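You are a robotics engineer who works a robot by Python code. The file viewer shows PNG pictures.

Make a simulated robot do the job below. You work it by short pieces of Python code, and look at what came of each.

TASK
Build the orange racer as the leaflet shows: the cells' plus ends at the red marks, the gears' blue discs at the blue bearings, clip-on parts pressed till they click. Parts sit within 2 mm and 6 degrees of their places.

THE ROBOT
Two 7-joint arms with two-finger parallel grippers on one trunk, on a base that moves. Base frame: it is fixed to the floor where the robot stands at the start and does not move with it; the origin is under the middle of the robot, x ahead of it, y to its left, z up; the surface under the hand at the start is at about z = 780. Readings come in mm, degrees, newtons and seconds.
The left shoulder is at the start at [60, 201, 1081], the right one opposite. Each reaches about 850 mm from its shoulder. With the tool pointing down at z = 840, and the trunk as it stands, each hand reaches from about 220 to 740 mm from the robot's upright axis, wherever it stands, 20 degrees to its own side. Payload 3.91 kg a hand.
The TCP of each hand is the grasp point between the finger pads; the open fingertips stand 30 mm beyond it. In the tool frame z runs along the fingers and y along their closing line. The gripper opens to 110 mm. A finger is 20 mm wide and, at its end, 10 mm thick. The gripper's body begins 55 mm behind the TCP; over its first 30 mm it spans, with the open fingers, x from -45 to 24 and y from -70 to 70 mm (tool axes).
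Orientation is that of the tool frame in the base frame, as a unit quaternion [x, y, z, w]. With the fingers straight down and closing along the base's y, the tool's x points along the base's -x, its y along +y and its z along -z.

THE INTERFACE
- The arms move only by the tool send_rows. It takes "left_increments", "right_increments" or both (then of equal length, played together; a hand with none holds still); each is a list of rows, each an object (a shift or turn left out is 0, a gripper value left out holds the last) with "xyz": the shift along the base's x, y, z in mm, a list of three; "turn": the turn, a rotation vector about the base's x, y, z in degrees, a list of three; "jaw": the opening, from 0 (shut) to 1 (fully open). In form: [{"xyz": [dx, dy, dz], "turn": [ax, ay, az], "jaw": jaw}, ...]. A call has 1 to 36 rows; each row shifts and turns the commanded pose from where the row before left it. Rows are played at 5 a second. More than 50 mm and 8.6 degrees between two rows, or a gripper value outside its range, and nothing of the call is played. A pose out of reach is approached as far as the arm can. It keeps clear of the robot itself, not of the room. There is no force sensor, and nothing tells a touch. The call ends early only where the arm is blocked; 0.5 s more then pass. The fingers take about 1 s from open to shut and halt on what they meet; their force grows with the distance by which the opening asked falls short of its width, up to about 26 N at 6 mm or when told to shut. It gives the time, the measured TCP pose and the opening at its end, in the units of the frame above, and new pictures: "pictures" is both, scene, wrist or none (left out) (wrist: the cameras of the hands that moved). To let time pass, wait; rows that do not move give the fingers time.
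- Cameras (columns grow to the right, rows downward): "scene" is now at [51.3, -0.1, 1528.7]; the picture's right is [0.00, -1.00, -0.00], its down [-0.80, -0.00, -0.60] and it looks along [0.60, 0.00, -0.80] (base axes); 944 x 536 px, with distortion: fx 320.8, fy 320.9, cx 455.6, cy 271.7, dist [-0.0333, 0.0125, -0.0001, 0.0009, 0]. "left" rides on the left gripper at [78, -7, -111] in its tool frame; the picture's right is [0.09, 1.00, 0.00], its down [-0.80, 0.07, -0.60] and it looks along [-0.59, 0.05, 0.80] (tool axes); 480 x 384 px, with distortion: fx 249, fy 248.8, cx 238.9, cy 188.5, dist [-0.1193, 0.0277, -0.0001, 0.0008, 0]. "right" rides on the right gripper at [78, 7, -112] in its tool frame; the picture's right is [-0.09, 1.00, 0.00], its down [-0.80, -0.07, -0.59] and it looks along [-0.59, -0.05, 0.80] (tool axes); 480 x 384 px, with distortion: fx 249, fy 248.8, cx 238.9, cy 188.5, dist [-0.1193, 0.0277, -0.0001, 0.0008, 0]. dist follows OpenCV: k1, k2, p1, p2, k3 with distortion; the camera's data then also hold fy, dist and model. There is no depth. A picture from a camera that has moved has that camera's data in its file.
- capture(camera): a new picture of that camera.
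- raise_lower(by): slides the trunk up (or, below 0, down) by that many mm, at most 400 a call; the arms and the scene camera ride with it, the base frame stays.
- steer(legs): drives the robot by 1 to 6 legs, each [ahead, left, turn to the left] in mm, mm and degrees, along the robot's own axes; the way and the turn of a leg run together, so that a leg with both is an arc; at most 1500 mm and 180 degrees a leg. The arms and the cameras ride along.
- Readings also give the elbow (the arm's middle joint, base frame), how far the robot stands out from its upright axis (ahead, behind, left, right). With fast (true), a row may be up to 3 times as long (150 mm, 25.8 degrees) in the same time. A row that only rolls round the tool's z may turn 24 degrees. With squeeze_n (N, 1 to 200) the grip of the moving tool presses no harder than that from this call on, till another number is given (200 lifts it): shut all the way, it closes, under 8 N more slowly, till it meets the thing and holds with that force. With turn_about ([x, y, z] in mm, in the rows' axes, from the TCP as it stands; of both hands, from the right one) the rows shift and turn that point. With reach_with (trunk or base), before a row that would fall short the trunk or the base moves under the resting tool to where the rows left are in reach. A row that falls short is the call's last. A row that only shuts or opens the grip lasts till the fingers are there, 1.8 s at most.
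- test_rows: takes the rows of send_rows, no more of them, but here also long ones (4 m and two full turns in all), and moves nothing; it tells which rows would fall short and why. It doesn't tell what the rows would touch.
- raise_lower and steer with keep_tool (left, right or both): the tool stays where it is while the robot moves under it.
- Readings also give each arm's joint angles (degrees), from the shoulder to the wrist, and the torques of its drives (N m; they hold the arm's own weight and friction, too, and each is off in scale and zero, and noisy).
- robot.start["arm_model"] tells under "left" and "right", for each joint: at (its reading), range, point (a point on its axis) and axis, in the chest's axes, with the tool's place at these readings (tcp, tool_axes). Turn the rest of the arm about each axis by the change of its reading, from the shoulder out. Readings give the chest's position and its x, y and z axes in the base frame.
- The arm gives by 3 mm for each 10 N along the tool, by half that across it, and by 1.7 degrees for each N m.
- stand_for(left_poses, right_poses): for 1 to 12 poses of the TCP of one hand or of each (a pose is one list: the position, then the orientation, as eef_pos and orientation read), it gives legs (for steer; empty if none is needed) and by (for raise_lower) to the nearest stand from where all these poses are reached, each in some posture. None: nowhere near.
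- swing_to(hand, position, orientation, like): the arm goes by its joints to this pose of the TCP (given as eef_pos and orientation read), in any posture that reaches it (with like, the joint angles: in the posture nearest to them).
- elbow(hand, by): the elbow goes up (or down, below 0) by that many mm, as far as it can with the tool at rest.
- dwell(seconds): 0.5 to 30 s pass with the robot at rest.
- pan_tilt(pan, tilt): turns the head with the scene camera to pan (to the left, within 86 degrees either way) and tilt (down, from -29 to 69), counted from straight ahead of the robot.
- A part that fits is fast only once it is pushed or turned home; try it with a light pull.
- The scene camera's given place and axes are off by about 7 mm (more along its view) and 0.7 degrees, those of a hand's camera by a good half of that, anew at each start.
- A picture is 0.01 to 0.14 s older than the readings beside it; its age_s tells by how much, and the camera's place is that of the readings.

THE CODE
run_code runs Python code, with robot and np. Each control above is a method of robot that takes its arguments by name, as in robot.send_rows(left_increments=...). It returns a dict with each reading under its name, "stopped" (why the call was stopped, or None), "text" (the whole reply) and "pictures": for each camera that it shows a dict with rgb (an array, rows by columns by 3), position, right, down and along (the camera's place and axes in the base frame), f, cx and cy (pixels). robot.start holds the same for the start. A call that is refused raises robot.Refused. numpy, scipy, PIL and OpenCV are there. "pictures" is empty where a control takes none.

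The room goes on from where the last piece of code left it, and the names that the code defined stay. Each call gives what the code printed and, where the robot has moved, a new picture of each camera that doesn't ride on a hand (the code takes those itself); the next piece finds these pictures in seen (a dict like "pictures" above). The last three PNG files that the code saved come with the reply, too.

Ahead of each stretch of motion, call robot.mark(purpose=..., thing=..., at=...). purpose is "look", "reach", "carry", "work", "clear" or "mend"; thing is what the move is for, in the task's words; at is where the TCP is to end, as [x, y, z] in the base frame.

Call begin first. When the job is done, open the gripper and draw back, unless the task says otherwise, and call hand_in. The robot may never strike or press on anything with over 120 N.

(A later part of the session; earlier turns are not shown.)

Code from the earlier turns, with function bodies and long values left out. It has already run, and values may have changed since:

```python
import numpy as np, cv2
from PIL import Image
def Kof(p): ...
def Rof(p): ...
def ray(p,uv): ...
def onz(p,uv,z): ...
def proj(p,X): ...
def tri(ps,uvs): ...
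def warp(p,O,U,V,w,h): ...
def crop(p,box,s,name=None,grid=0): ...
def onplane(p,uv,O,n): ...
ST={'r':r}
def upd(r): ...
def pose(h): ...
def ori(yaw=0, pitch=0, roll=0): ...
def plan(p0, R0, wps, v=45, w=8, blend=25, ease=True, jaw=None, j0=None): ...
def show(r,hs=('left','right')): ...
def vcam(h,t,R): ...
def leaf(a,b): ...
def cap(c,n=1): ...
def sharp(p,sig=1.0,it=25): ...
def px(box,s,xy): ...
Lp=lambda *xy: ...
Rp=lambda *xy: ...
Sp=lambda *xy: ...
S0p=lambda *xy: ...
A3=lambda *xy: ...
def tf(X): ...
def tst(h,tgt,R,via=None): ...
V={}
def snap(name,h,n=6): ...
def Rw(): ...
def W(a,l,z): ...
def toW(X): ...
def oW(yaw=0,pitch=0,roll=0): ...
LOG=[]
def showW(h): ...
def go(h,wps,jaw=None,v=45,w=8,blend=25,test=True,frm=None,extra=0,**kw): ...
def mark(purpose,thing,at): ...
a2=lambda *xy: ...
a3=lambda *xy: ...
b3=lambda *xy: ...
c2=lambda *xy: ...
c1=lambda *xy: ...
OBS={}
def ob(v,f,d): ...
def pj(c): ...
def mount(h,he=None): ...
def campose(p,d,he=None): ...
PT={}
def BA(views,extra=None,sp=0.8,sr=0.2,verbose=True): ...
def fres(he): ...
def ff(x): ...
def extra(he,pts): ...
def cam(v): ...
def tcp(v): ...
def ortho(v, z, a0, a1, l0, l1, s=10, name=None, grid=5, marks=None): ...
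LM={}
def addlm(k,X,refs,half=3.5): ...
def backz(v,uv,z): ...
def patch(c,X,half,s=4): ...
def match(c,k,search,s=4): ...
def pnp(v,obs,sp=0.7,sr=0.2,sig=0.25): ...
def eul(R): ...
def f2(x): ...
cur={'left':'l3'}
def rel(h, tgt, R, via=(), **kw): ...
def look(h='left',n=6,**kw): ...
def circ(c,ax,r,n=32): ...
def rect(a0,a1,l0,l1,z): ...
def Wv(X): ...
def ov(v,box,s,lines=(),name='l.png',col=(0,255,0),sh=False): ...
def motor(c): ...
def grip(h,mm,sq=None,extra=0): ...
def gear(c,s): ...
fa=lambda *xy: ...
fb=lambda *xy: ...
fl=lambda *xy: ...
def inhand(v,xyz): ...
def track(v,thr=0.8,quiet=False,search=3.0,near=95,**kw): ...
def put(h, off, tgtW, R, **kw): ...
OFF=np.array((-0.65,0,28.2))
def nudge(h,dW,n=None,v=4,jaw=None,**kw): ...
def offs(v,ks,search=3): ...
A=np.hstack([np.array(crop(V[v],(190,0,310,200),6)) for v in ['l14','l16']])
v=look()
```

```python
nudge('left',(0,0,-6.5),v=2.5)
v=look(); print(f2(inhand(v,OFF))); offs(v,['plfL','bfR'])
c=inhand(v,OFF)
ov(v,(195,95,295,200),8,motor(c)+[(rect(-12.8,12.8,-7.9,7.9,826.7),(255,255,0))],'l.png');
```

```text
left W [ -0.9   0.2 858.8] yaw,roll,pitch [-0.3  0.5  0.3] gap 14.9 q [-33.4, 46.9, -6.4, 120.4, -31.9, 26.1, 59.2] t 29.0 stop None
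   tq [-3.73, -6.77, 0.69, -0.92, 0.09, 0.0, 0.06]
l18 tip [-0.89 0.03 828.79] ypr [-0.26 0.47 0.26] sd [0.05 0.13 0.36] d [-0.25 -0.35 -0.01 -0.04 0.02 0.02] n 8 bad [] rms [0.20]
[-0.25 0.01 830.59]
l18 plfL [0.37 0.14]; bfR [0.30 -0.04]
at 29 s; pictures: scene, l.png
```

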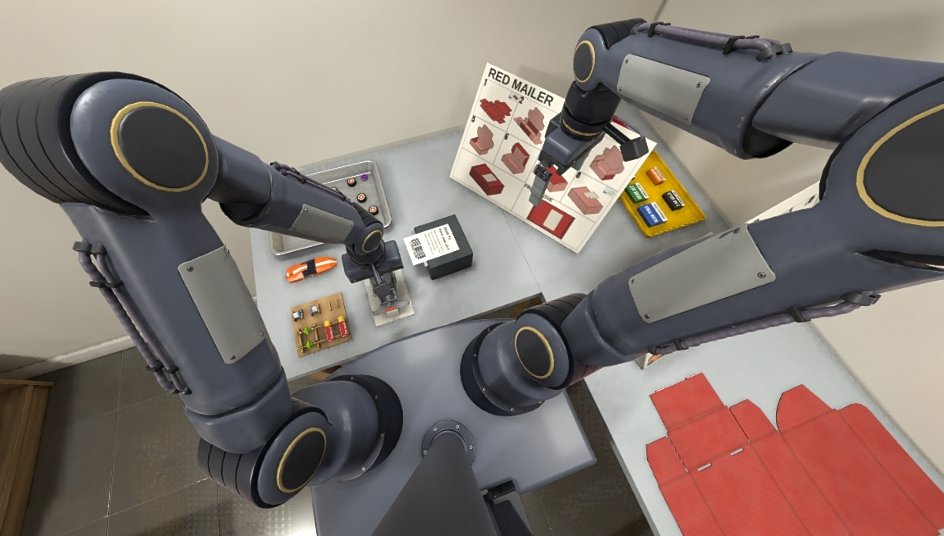

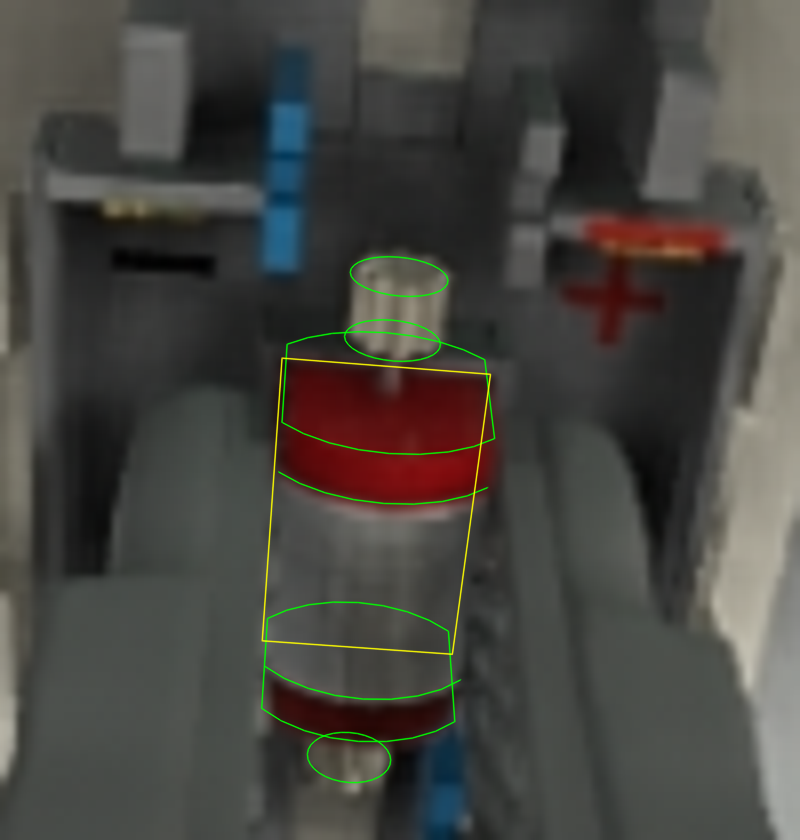

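```python
mark('work','motor',W(0,0,858))
nudge('left',(0,0,-3.5),v=2)
v=look(); print(f2(inhand(v,OFF))); offs(v,['plfL','bfR']); va=v
nudge('left',(0,0,7.0),v=3.5)
v=look(); print(f2(inhand(v,OFF))); offs(v,['plfL','bfR'])
A=np.hstack([np.array(crop(V[x],(190,0,310,200),6)) for x in [va,v]]);Image.fromarray(A).save('l.png')
```

```text
left W [ -0.9   0.2 858.6] yaw,roll,pitch [-0.3  0.5  0.4] gap 14.9 q [-33.4, 47.0, -6.4, 120.3, -31.9, 26.1, 59.2] t 29.6 stop None
   tq [-2.67, -4.88, 0.82, -0.13, 0.15, -0.34, -0.01]
l19 tip [-0.90 0.08 828.42] ypr [-0.23 0.47 0.30] sd [0.05 0.12 0.34] d [-0.26 -0.29 -0.18 -0.03 0.09 0.05] n 8 bad ['plusL'] rms [0.20]
[-0.26 0.07 830.23]
l19 plfL [0.30 0.04]; bfR [0.24 -0.21]
left W [ -0.3   1.2 860.2] yaw,roll,pitch [-0.3  0.6  0.2] gap 14.9 q [-33.6, 46.6, -6.4, 120.5, -31.7, 26.4, 59.1] t 30.3 stop None
   tq [-4.33, -8.33, 1.13, -1.19, 0.15, 0.2, 0.06]
l20 tip [-1.01 0.05 829.74] ypr [-0.23 0.52 0.17] sd [0.06 0.12 0.36] d [-1.22 -1.04 -0.47 -0.07 0.10 0.06] n 8 bad ['plusL'] rms [0.16]
[-0.36 0.03 831.54]
l20 plfL [0.37 0.03]; bfR [0.27 -0.07]
at 30 s; pictures: scene, l.png
```

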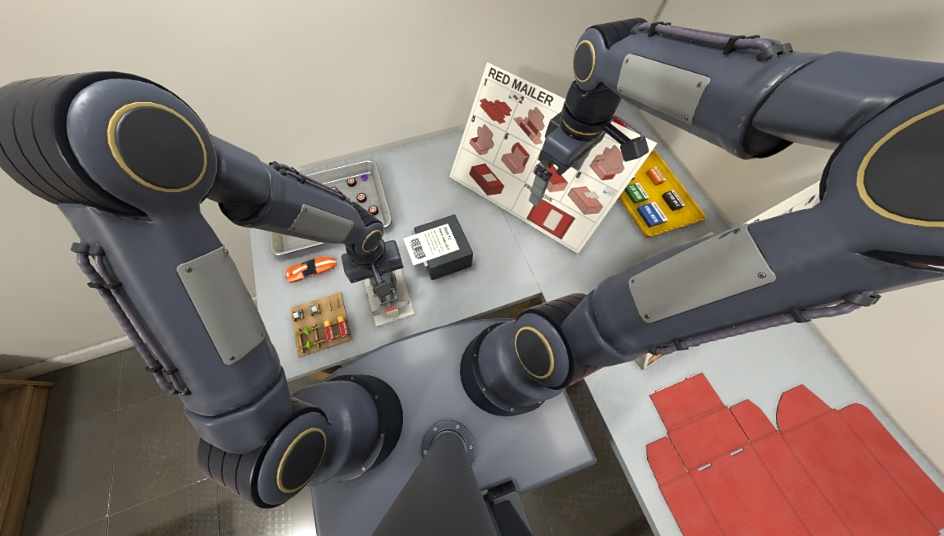

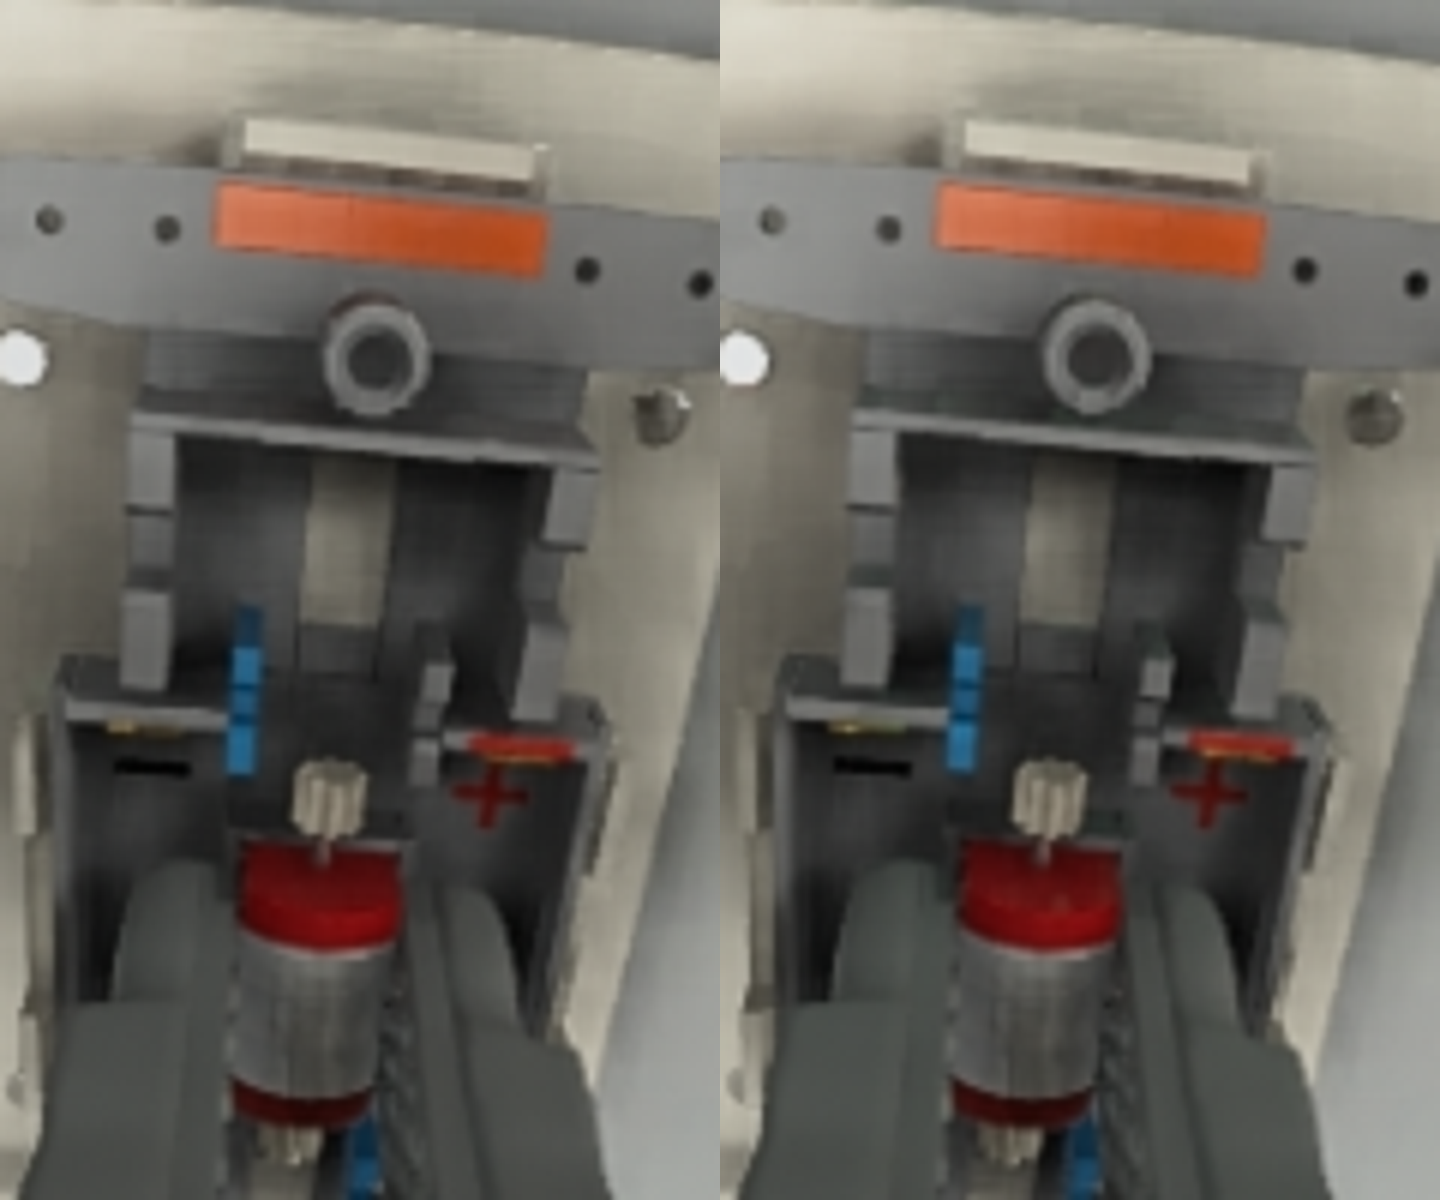

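```python
nudge('left',(0.2,0,-7.5),v=3)
mark('clear','motor',W(0,0,885))
grip('left',20)
cur['left']='l19'
mark('reach','gear',W(-0.3,174.2,838))
# the command stands about 6 mm below the pose in l19
t,R=tcp('l19')
go('left',[(W(0,0,890),oW(0)),(W(-0.3,174.2,880),oW(0)),(W(-0.3,174.2,838),oW(0))],frm=pose('left'),v=35,jaw=20)
v=look()
def gear(c,s):
    c=np.array(c,float);L=np.array([0,s,0.])
    return [circ(c+L*6.5,L,8.5),circ(c+L*3.7,L,8.5),circ(c+L*3.7,L,6),circ(c-L*6.5,L,6),np.array([c-L*10,c+L*10])]
ov(v,(200,100,350,200),11,gear((-0.3,174.2,794),1)+gear((-0.9,214.2,794),-1),'l.png');
```

```text
left W [ -1.   -0.6 858.8] yaw,roll,pitch [-0.3  0.4  0.3] gap 14.9 q [-33.6, 47.0, -6.5, 120.4, -31.8, 25.9, 59.2] t 31.0 stop None
   tq [-2.37, -5.24, 0.38, 0.59, 0.13, 0.21, -0.02]
left W [ -2.1   1.1 853.5] yaw,roll,pitch [-0.4  0.4  0.1] gap 20.2 q [-33.3, 47.8, -6.6, 120.4, -31.9, 25.4, 59.1] t 32.7 stop None
left W [  0.1 172.6 837.8] yaw,roll,pitch [ 0.3 -0.1  0.1] gap 20.2 q [-8.7, 38.1, -15.5, 128.9, -40.2, 16.2, 36.1] t 35.0 stop None
l21 tip [0.02 172.58 806.64] ypr [0.17 -0.13 0.04] sd [0.19 0.13 0.43] d [-0.04 0.10 -1.16 -0.01 0.10 -0.14] n 6 bad ['h2Ln'] rms [0.30]
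at 35 s; pictures: scene, l.png
```

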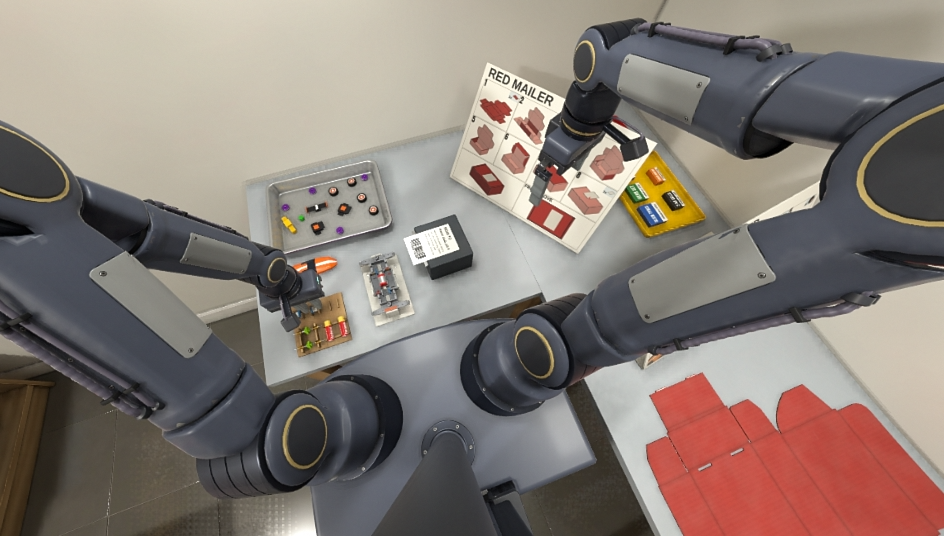

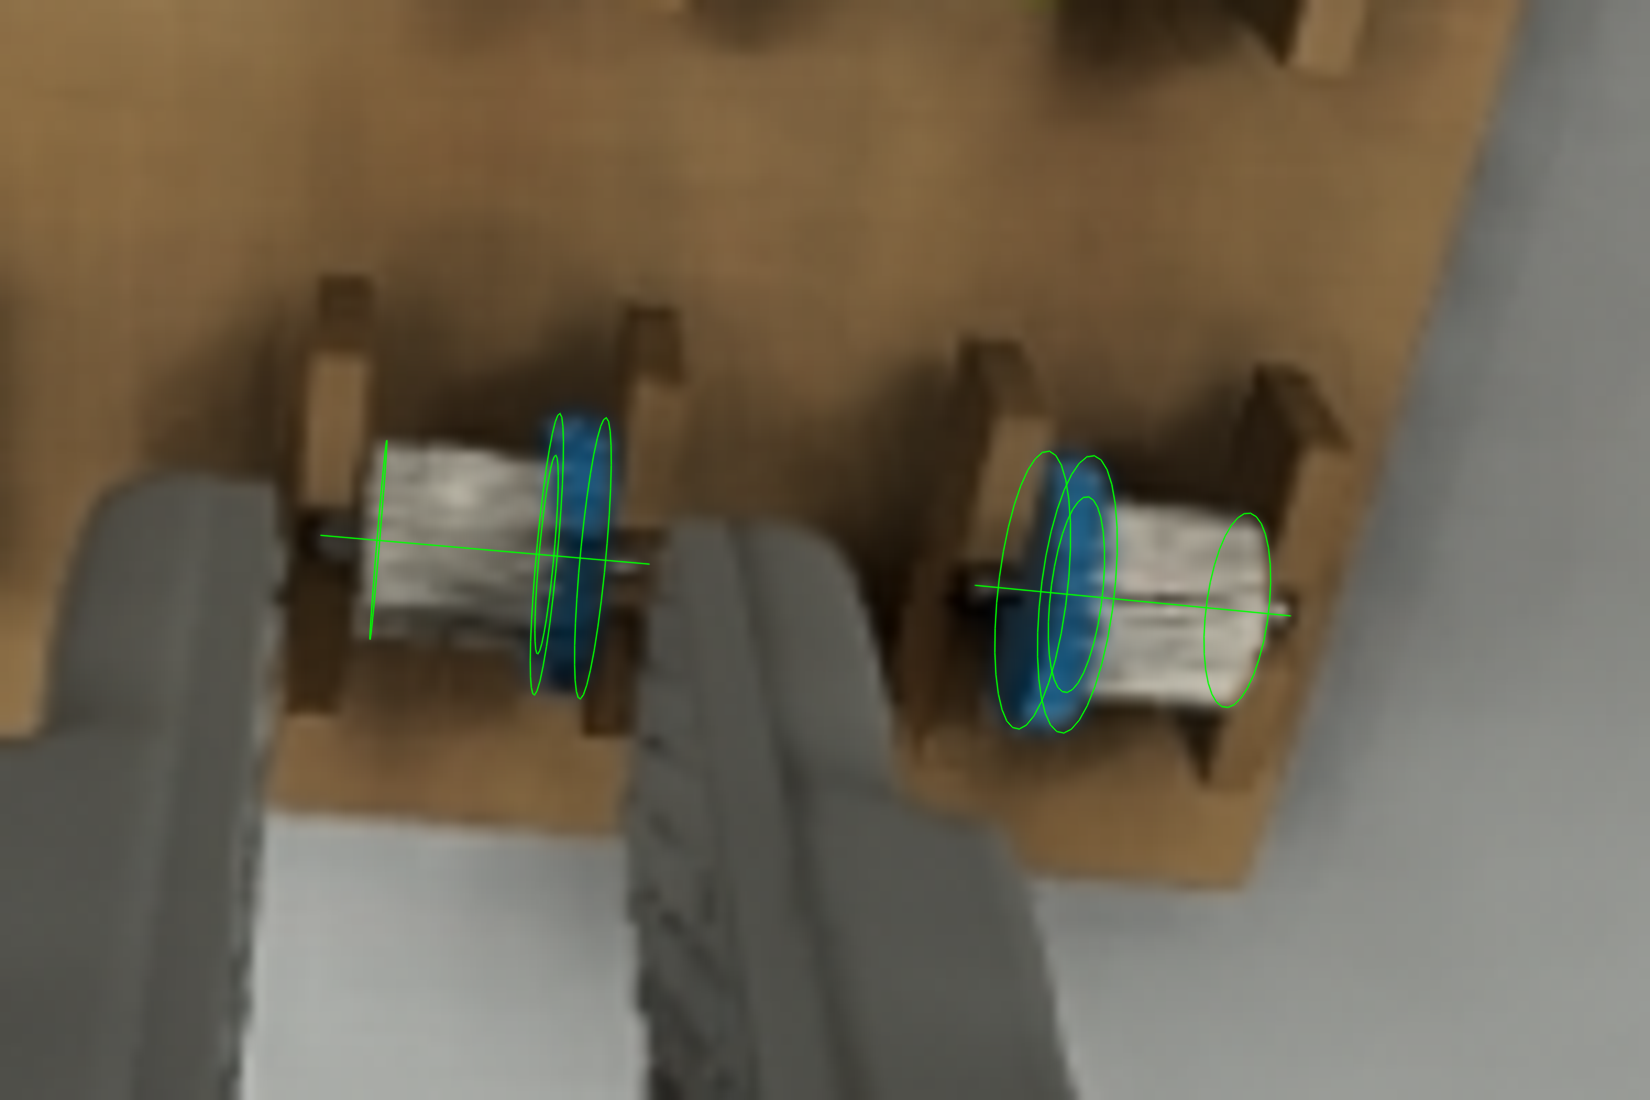

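```python
def tipto(h,tgtW,off=(0,0,30),**kw):
    d=np.array(tgtW,float)-inhand(cur[h],off); return nudge(h,d,**kw)
for k in ['h1Rn','h1Ln','h2Rn','h2Ln','h2Lf','ahRf','ahLf','brL']:
    if k in V['l21']['obs']: LM[k]['refs'].append('l21')
tipto('left',(-0.2,174.0,796.3),v=4)
v=look()
ov(v,(200,100,350,200),9,gear((-0.2,174.0,794),1)+gear((-0.9,214.2,794),-1),'l.png');
ov('l21',(130,0,400,110),7,[],'a.png');
```

```text
left W [ -0.9 175.1 827.5] yaw,roll,pitch [ 0.3 -0.1  0.1] gap 20.1 q [-8.9, 40.1, -16.8, 128.7, -41.0, 14.1, 36.7] t 35.9 stop None
   tq [-3.77, -7.19, 0.31, -0.76, 0.02, -0.07, 0.1]
l22 tip [-0.49 174.38 797.27] ypr [0.16 -0.10 0.11] sd [0.16 0.10 0.34] d [0.13 -0.73 -0.23 -0.00 0.02 -0.14] n 7 bad ['h2Ln'] rms [0.20]
at 36 s; pictures: scene, l.png, a.png
```

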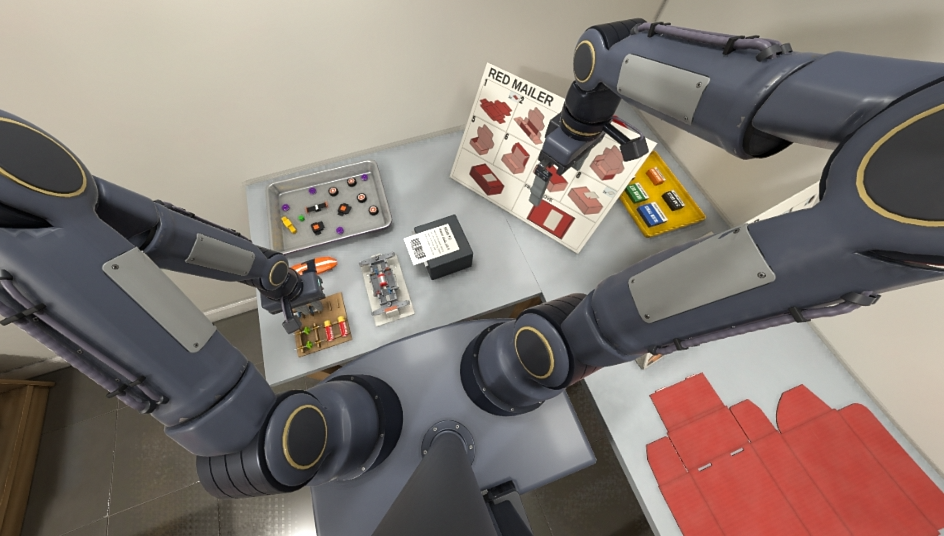

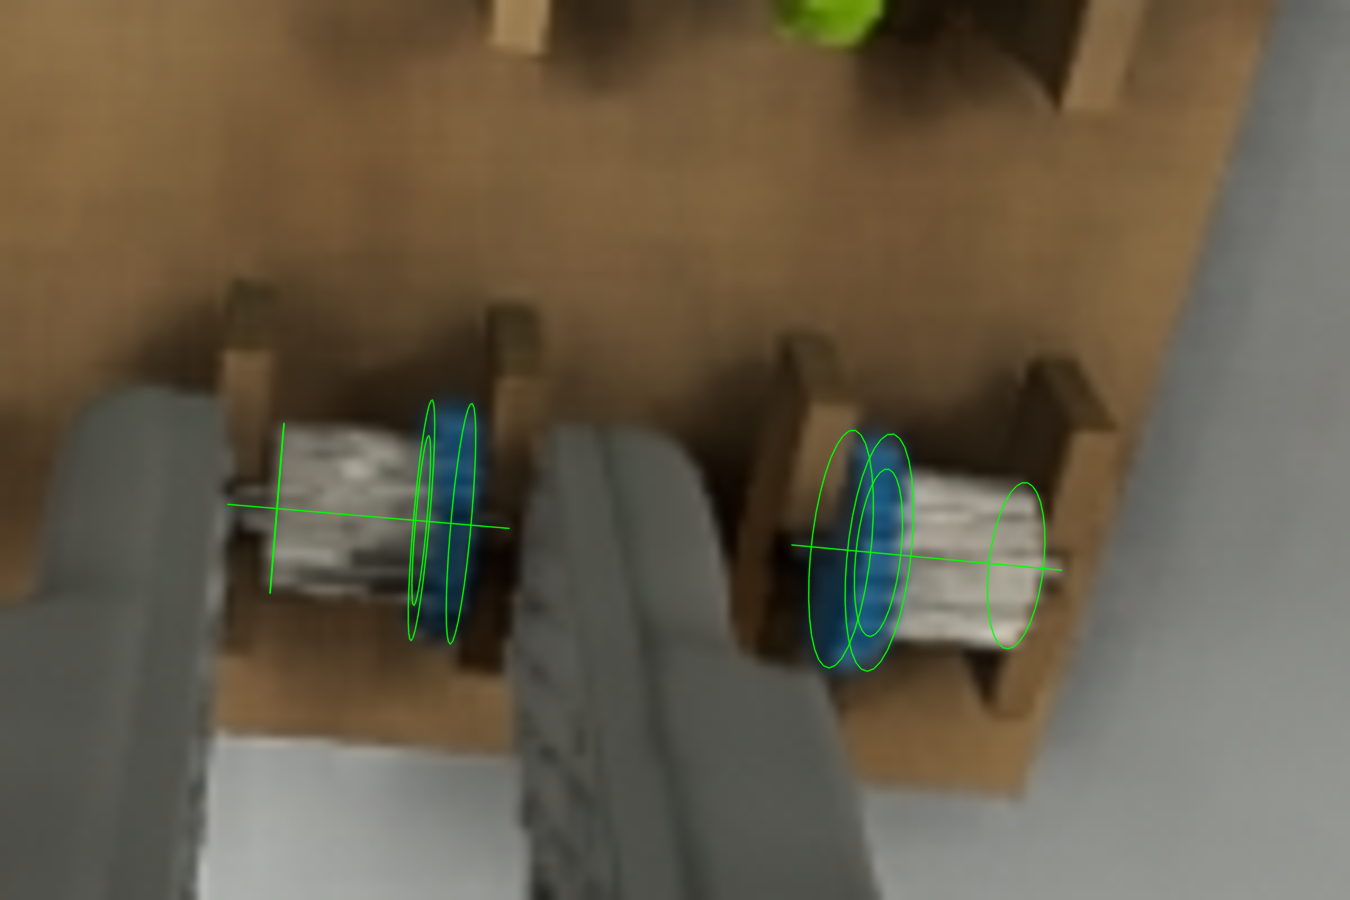

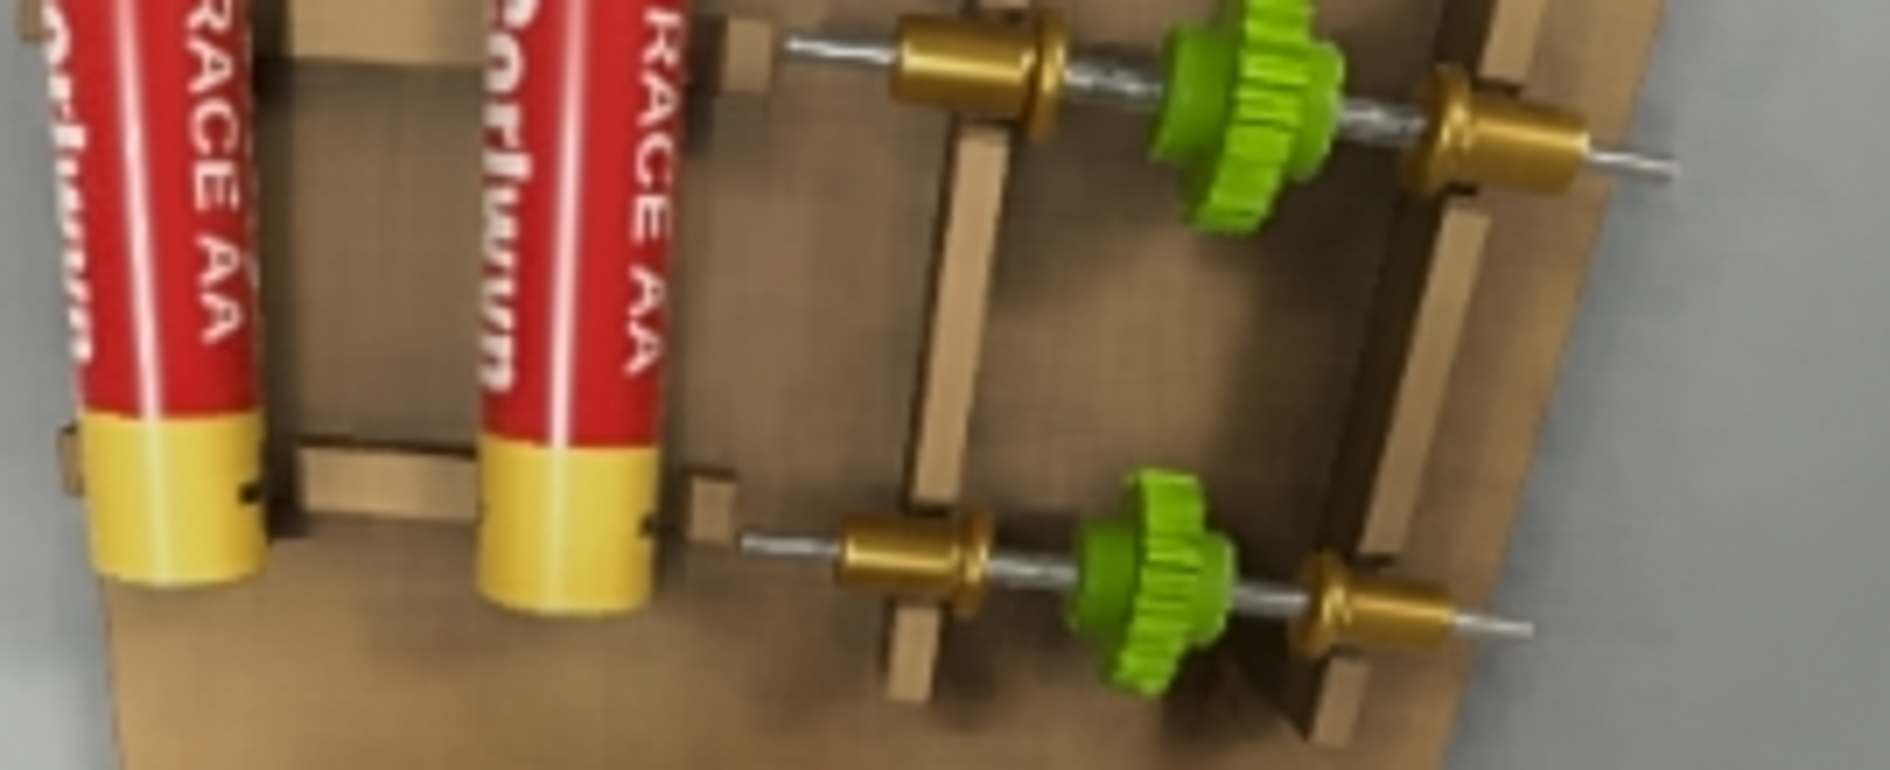

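```python
nudge('left',(0.2,-0.3,-1.0))
grip('left',0,9)
v=look()
t,R=tcp(v); OFF=R.inv().apply(W(-0.2,174.0,794)-t); print(f2(OFF)); OFF[1]=0
def gear(c,s):
    c=np.array(c,float);L=np.array([0,s,0.])
    return [circ(c+L*7,L,8.5),circ(c+L*3.7,L,8.5),circ(c+L*3.7,L,6),circ(c-L*7,L,6),np.array([c-L*10,c+L*10])]
ov(v,(200,110,290,200),11,gear(inhand(v,OFF),1),'l.png');
```

```text
left W [ -1.  175.3 827.5] yaw,roll,pitch [ 0.3 -0.1  0.1] gap 19.7 q [-8.7, 40.1, -16.7, 128.6, -40.9, 14.1, 36.5] t 36.4 stop None
   tq [-2.73, -7.38, -0.08, -1.56, -0.02, 0.14, -0.01]
left W [ -0.6 175.5 827.5] yaw,roll,pitch [0.1 0.  0.1] gap 13.0 q [-8.6, 40.1, -16.5, 128.5, -40.8, 14.5, 36.4] t 37.7 stop None
l23 tip [-0.29 174.75 797.20] ypr [0.01 -0.03 0.06] sd [0.16 0.10 0.34] d [0.05 -0.80 -0.30 -0.02 0.07 -0.05] n 7 bad ['h2Ln'] rms [0.26]
[-0.08 -0.75 33.20]
at 38 s; pictures: scene, l.png
```

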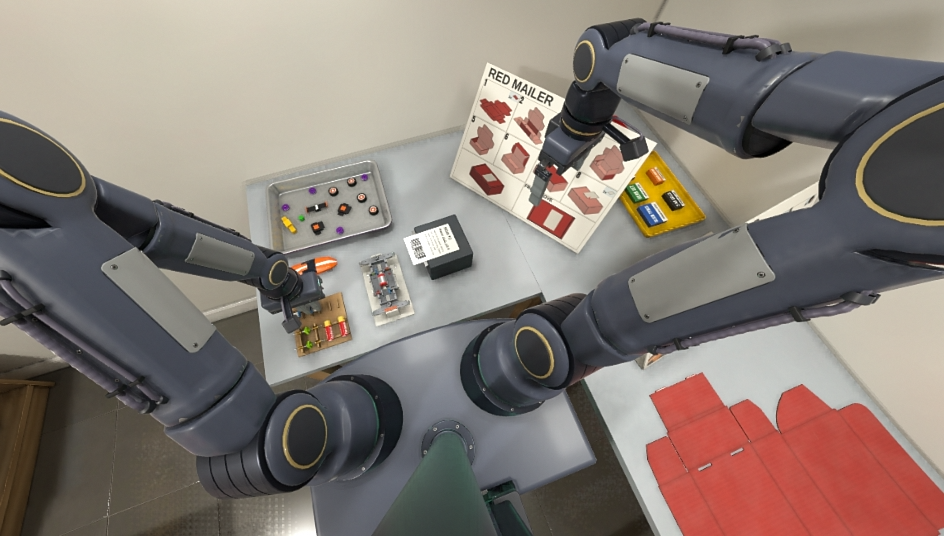

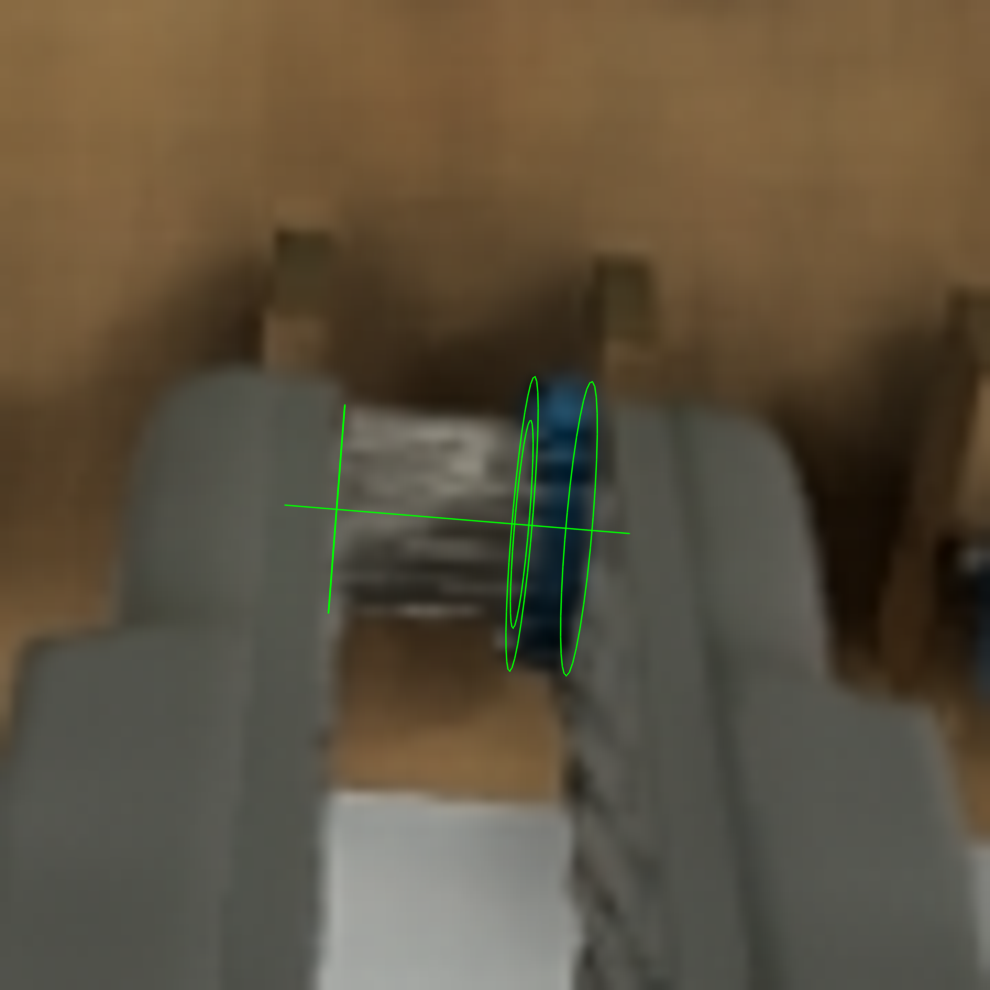

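```python
OFF=np.array([-0.05,0,33.1])
mark('carry','gear',W(28.5,0,863))
R=oW(0)
rel('left',W(28.5,0,850)-R.apply(OFF),R,via=[(W(-0.2,174.3,885),R),(W(28.5,0,897),R)],v=35,blend=25)
v=look(); print(f2(inhand(v,OFF)))
def bearings(a):
    return [(rect(a+s*1.5,a+s*6.5,t*7.4,t*9.8,831.7),(255,255,0)) for s in (1,-1) for t in (1,-1)]
ov(v,(170,40,320,200),9,gear(inhand(v,OFF),1)+bearings(28.5)+bearings(-28.5)+motor((0,0,830.2)),'l.png');
```

```text
left W [ 29.8   1.5 882.4] yaw,roll,pitch [ 0.2 -0.1  0.1] gap 12.9 q [-29.0, 44.1, -3.3, 115.0, -29.2, 33.5, 53.4] t 39.9 stop None
l24 tip [29.32 1.18 852.47] ypr [0.27 -0.08 0.04] sd [0.16 0.13 0.43] d [-0.52 -0.09 0.07 0.04 0.08 0.10] n 5 bad ['brL'] rms [0.29]
[29.37 1.18 849.37]
at 40 s; pictures: scene, l.png
```

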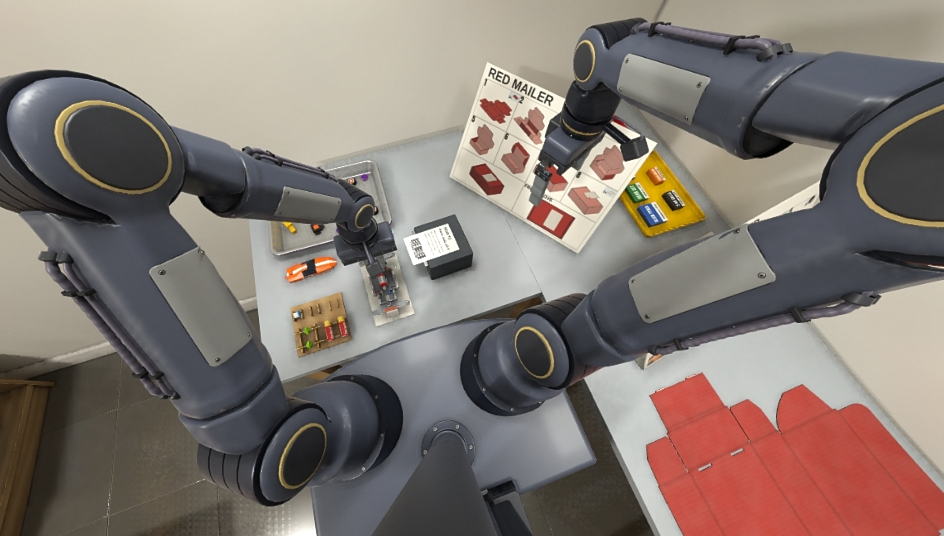

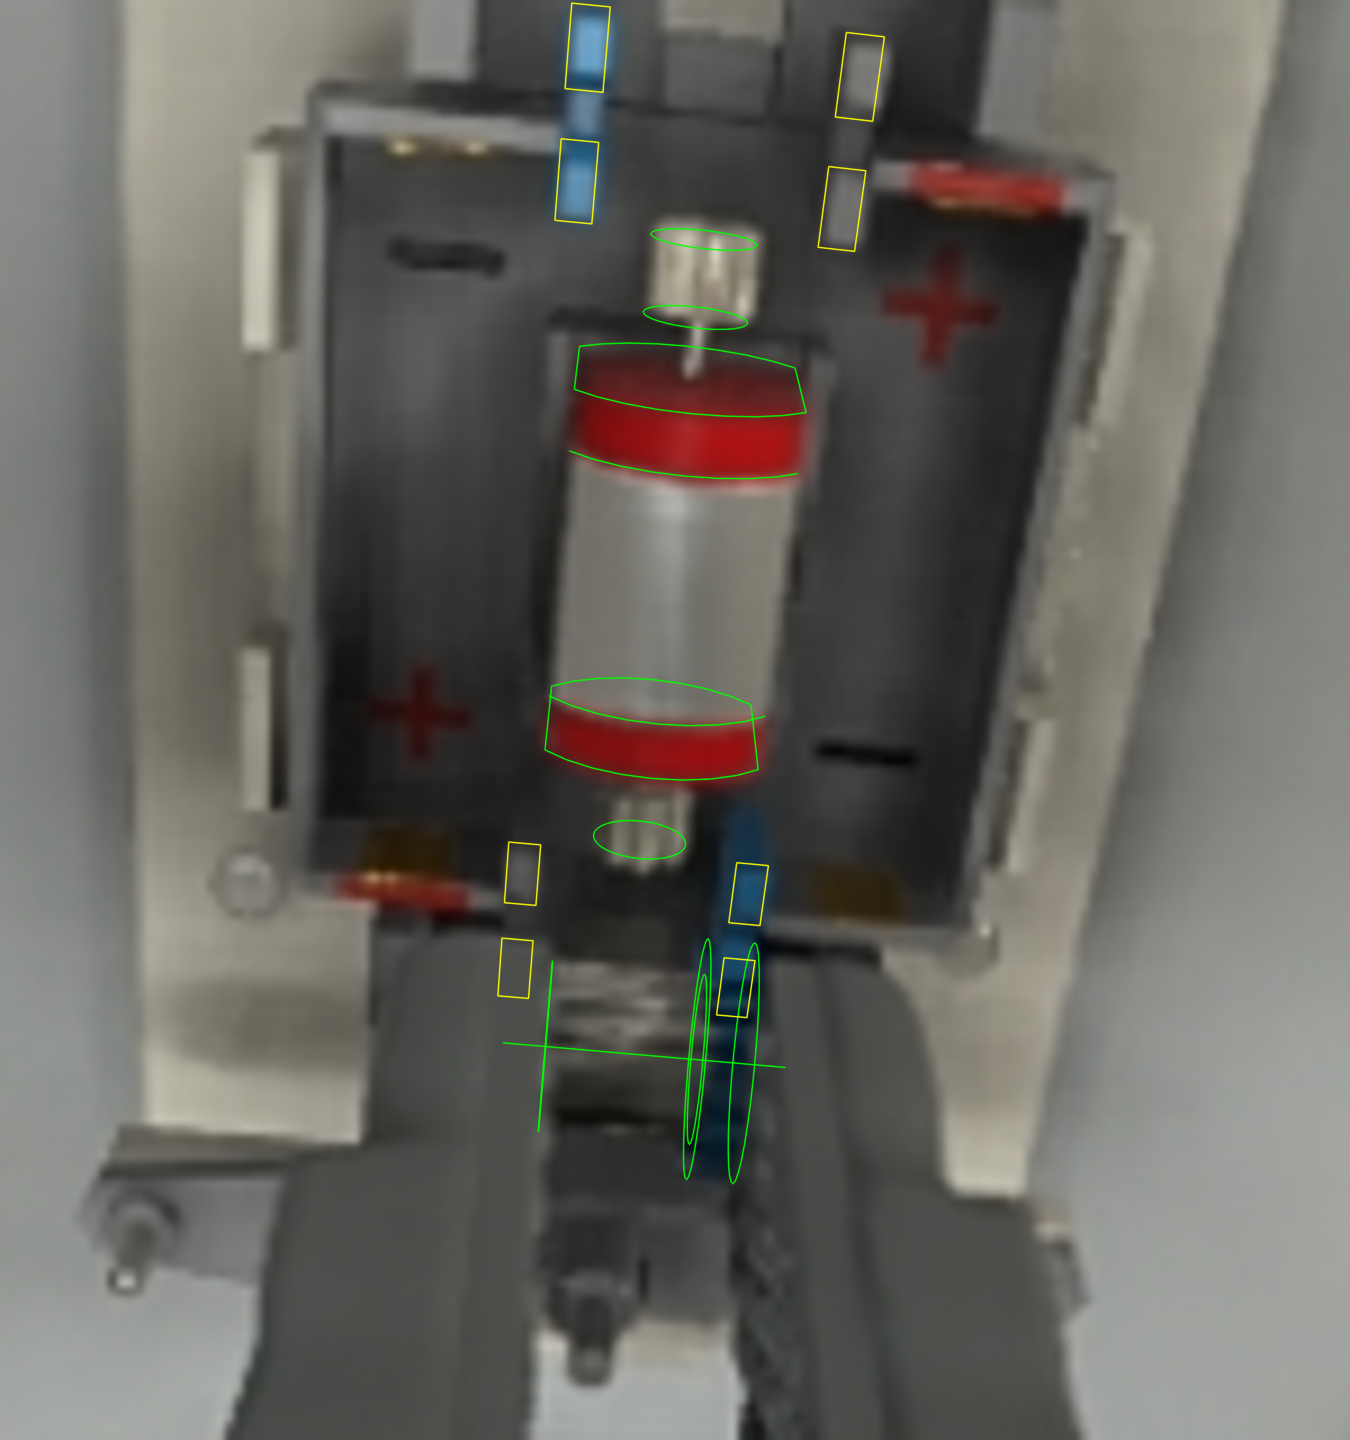

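```python
print(list(V['l24']['obs']))
for k,z in dict(redL=831.2,redR=831.2,blue_f0=831.7,blue_f1=831.7,gr_f0=831.7,gr_f1=831.7).items():
    addlm(k,backz('l2',OBS[k]['l2'],z),['l2'],5.5 if 'red' in k else 2.6); print(k,toW(LM[k]['X']))
addlm('prR',PT['prR'],['l2'],2.2)
offs('l24',list(LM),1.5)
track('l24',thr=.75); print(list(V['l24']['obs']), f2(inhand('l24',OFF)))
tipto('left',(28.5,0,842),OFF,v=3)
v=look(thr=.75); print(f2(inhand(v,OFF)))
```

```text
['plusL', 'minL', 'minR', 'brR', 'h1Rn']
redL [-26.7  17.6 831.2]
redR [ 27.1 -17.5 831.2]
blue_f0 [-32.7  -8.4 831.7]
blue_f1 [-23.9  -8.6 831.7]
gr_f0 [-32.5   8.7 831.7]
gr_f1 [-24.4   8.6 831.7]
l24 plusL [-0.12 0.17]; plusR [0.15 0.05]; minL [0.08 -0.17]; minR [-0.02 0.03]; brR [0.08 -0.00]; brL [-0.74 0.04]; h1Rn [0.33 -0.21]; h1Ln [1.43 -0.76]; redL [-0.10 0.22]; redR [-0.11 0.05]; blue_f0 [-0.22 0.05]; blue_f1 [-0.06 0.06]; gr_f0 [-0.10 0.32]; gr_f1 [-0.10 0.27]; prR [0.40 -0.48]
l24 tip [29.56 1.19 851.74] ypr [0.40 -0.05 0.06] sd [0.08 0.11 0.29] d [-0.31 -0.17 -0.66 0.07 0.05 0.23] n 10 bad [] rms [0.14]
['plusL', 'minL', 'minR', 'redL', 'redR', 'blue_f0', 'blue_f1', 'gr_f0', 'gr_f1', 'prR'] [29.61 1.19 848.64]
left W [ 27.7   0.4 876.1] yaw,roll,pitch [ 0.2 -0.1  0.2] gap 12.9 q [-29.4, 45.2, -3.7, 115.2, -29.6, 32.1, 54.1] t 40.8 stop None
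   tq [-4.05, -9.0, 0.82, -3.19, -0.07, -0.2, 0.08]
l25 tip [27.67 -0.73 845.01] ypr [0.40 -0.07 0.14] sd [0.08 0.10 0.30] d [-0.45 -1.05 -1.09 0.04 0.10 0.23] n 9 bad [] rms [0.12]
[27.73 -0.73 841.91]
at 41 s; pictures: scene
```

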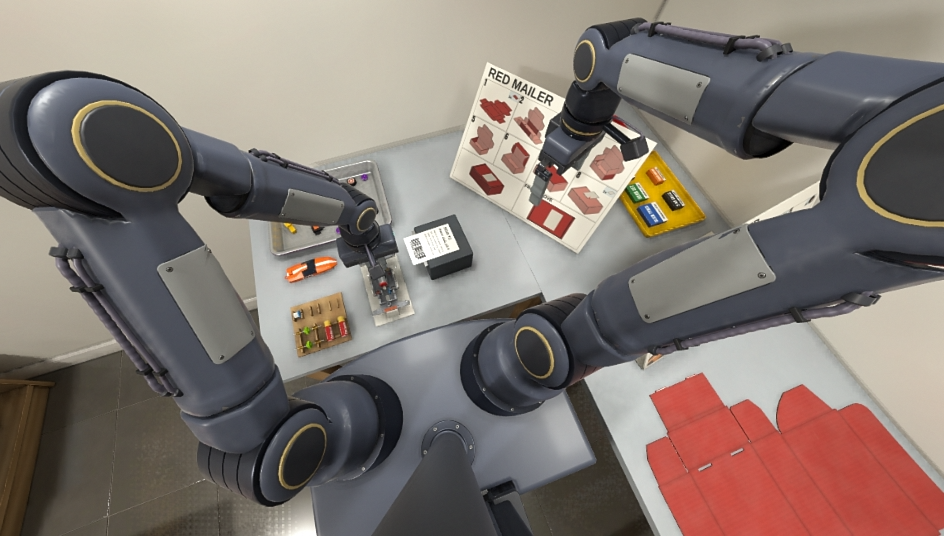

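```python
HIST=[]
def step(h,d,off,**kw):
    a=inhand(cur[h],off); q0=V[cur[h]]['q']; nudge(h,d,**kw); v=look(h,thr=.75,quiet=True); b=inhand(v,off)
    HIST.append((np.array(d),b-a,q0,V[v]['q'])); print('  cmd',f2(d),'got',f2(b-a),'now',f2(b),'ypr',f2(eul(tcp(v)[1])),'n',len(V[v]['obs']),v); return b
b=step('left',(0.6,0.55,-1.2),OFF)
```

```text
left W [ 27.7   0.  874.8] yaw,roll,pitch [ 0.2 -0.1  0.1] gap 12.9 q [-29.3, 45.4, -3.9, 115.3, -29.7, 31.9, 54.1] t 41.3 stop None
   tq [-3.79, -8.85, 0.95, -3.46, -0.05, -0.23, 0.06]
  cmd [0.60 0.55 -1.20] got [0.15 0.76 -1.45] now [27.89 0.03 840.45] ypr [0.37 -0.02 0.09] n 9 l26
at 41 s; pictures: scene
```

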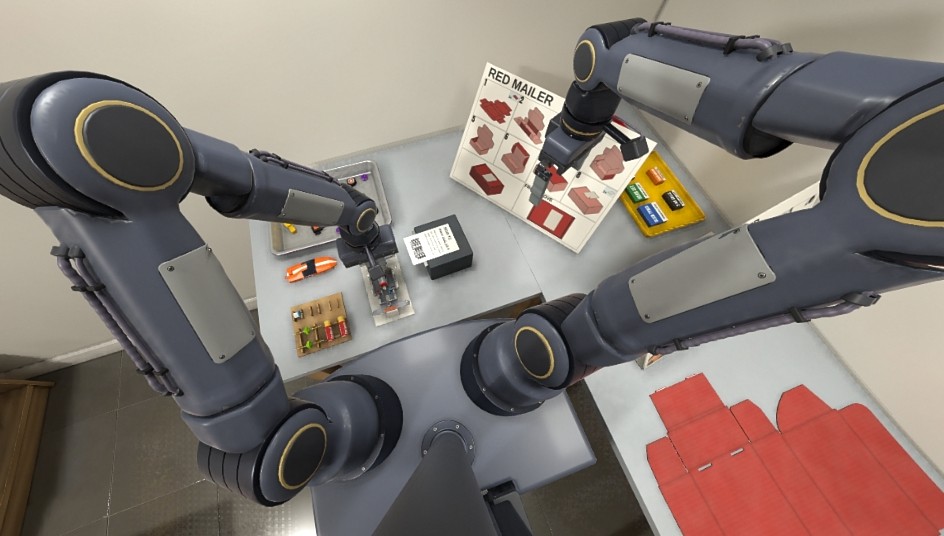

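```python
b=step('left',(0.5,0,-6.5),OFF,v=2.2)
ov(cur['left'],(190,90,300,190),10,gear(b,1)+bearings(28.5),'l.png');
```

```text
left W [ 29.5  -1.1 869.6] yaw,roll,pitch [ 0.2 -0.1  0.1] gap 12.9 q [-29.3, 46.3, -4.1, 114.8, -29.8, 31.4, 54.2] t 42.1 stop None
   tq [-3.36, -7.6, 0.76, -3.94, 0.0, -0.57, 0.0]
  cmd [0.50 0.00 -6.50] got [1.32 -1.18 -4.53] now [29.20 -1.15 835.93] ypr [0.39 -0.03 0.09] n 9 l27
at 42 s; pictures: scene, l.png
```

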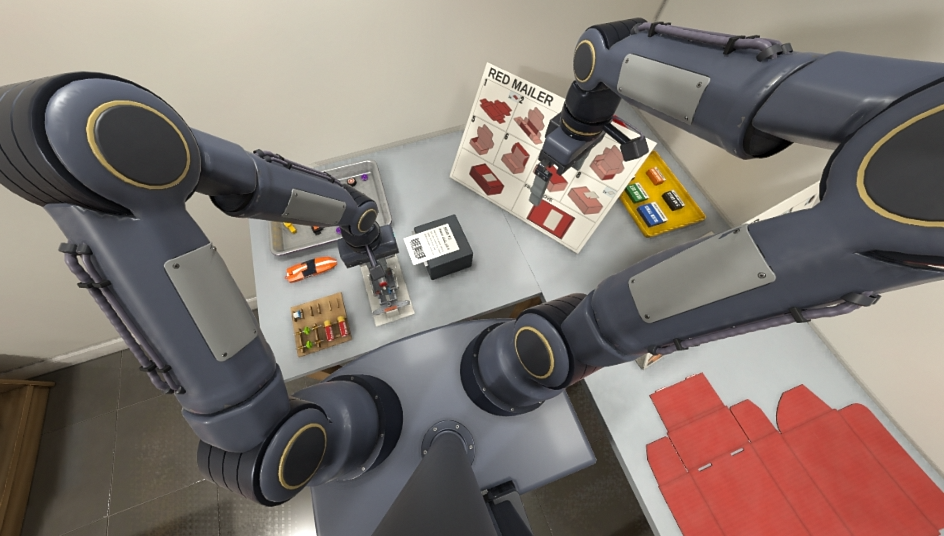

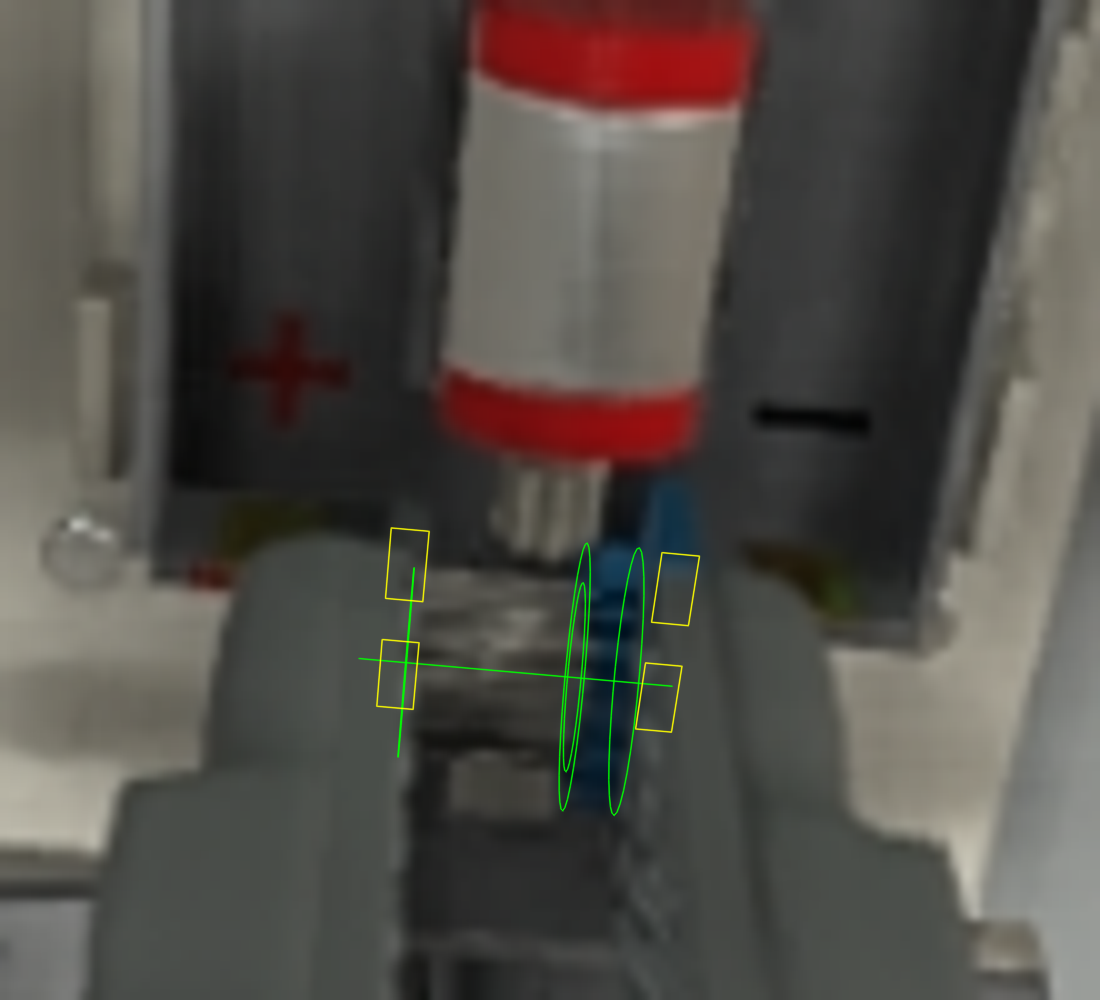

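```python
b=step('left',(0,0,0),OFF,n=3)
print(ST['r']['text'])
ov(cur['left'],(190,90,300,190),10,[],'l.png');
```

```text
left W [ 29.6  -1.3 869.6] yaw,roll,pitch [ 0.2  0.  -0. ] gap 12.9 q [-29.3, 46.3, -4.0, 114.8, -29.8, 31.5, 54.1] t 42.8 stop None
   tq [-3.8, -7.82, 0.8, -3.14, -0.06, -0.47, 0.07]
  cmd [0.00 0.00 0.00] got [-0.12 -0.18 0.10] now [29.08 -1.34 836.02] ypr [0.36 0.05 -0.02] n 8 l28
clock: 42.8
left_eef_pos: [490.3, -123.6, 869.6]
left_orientation: [0.164, 0.987, 0.0, 0.0]
left_finger_gap: 12.9
left_joint angles: [-29.3, 46.3, -4.0, 114.8, -29.8, 31.5, 54.1]
left_joint torques: [-3.8, -7.82, 0.8, -3.14, -0.06, -0.47, 0.07]
left_elbow: [442.0, 35.4, 1340.8]
right_eef_pos: [326.1, -454.1, 1079.4]
right_orientation: [-0.047, 0.999, -0.001, 0.0]
right_finger_gap: 109.9
right_joint angles: [-4.6, -4.0, -14.0, 112.9, -22.5, 68.9, -26.7]
right_joint torques: [-1.23, -4.37, 2.86, -4.1, -0.01, -0.01, -0.03]
right_elbow: [54.2, -345.1, 1395.4]
left joints allow a turn about the tool's z of: [260.0, -200.0]
trunk travel left (down, up): [-525.0, 65.0]
robot x, y, heading: [125.3, -34.1, -19.7]
stands out: [428.0, 287.0, 295.0, 397.0]
chest position: [128.4, -35.0, 1080.4]
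chest axes: [[0.9418, -0.3362, -0.0011], [0.3362, 0.9418, 0.0007], [0.0008, -0.001, 1.0]]
head pan, tilt: [-19.1, 66.1]
at 43 s; pictures: scene, l.png
```

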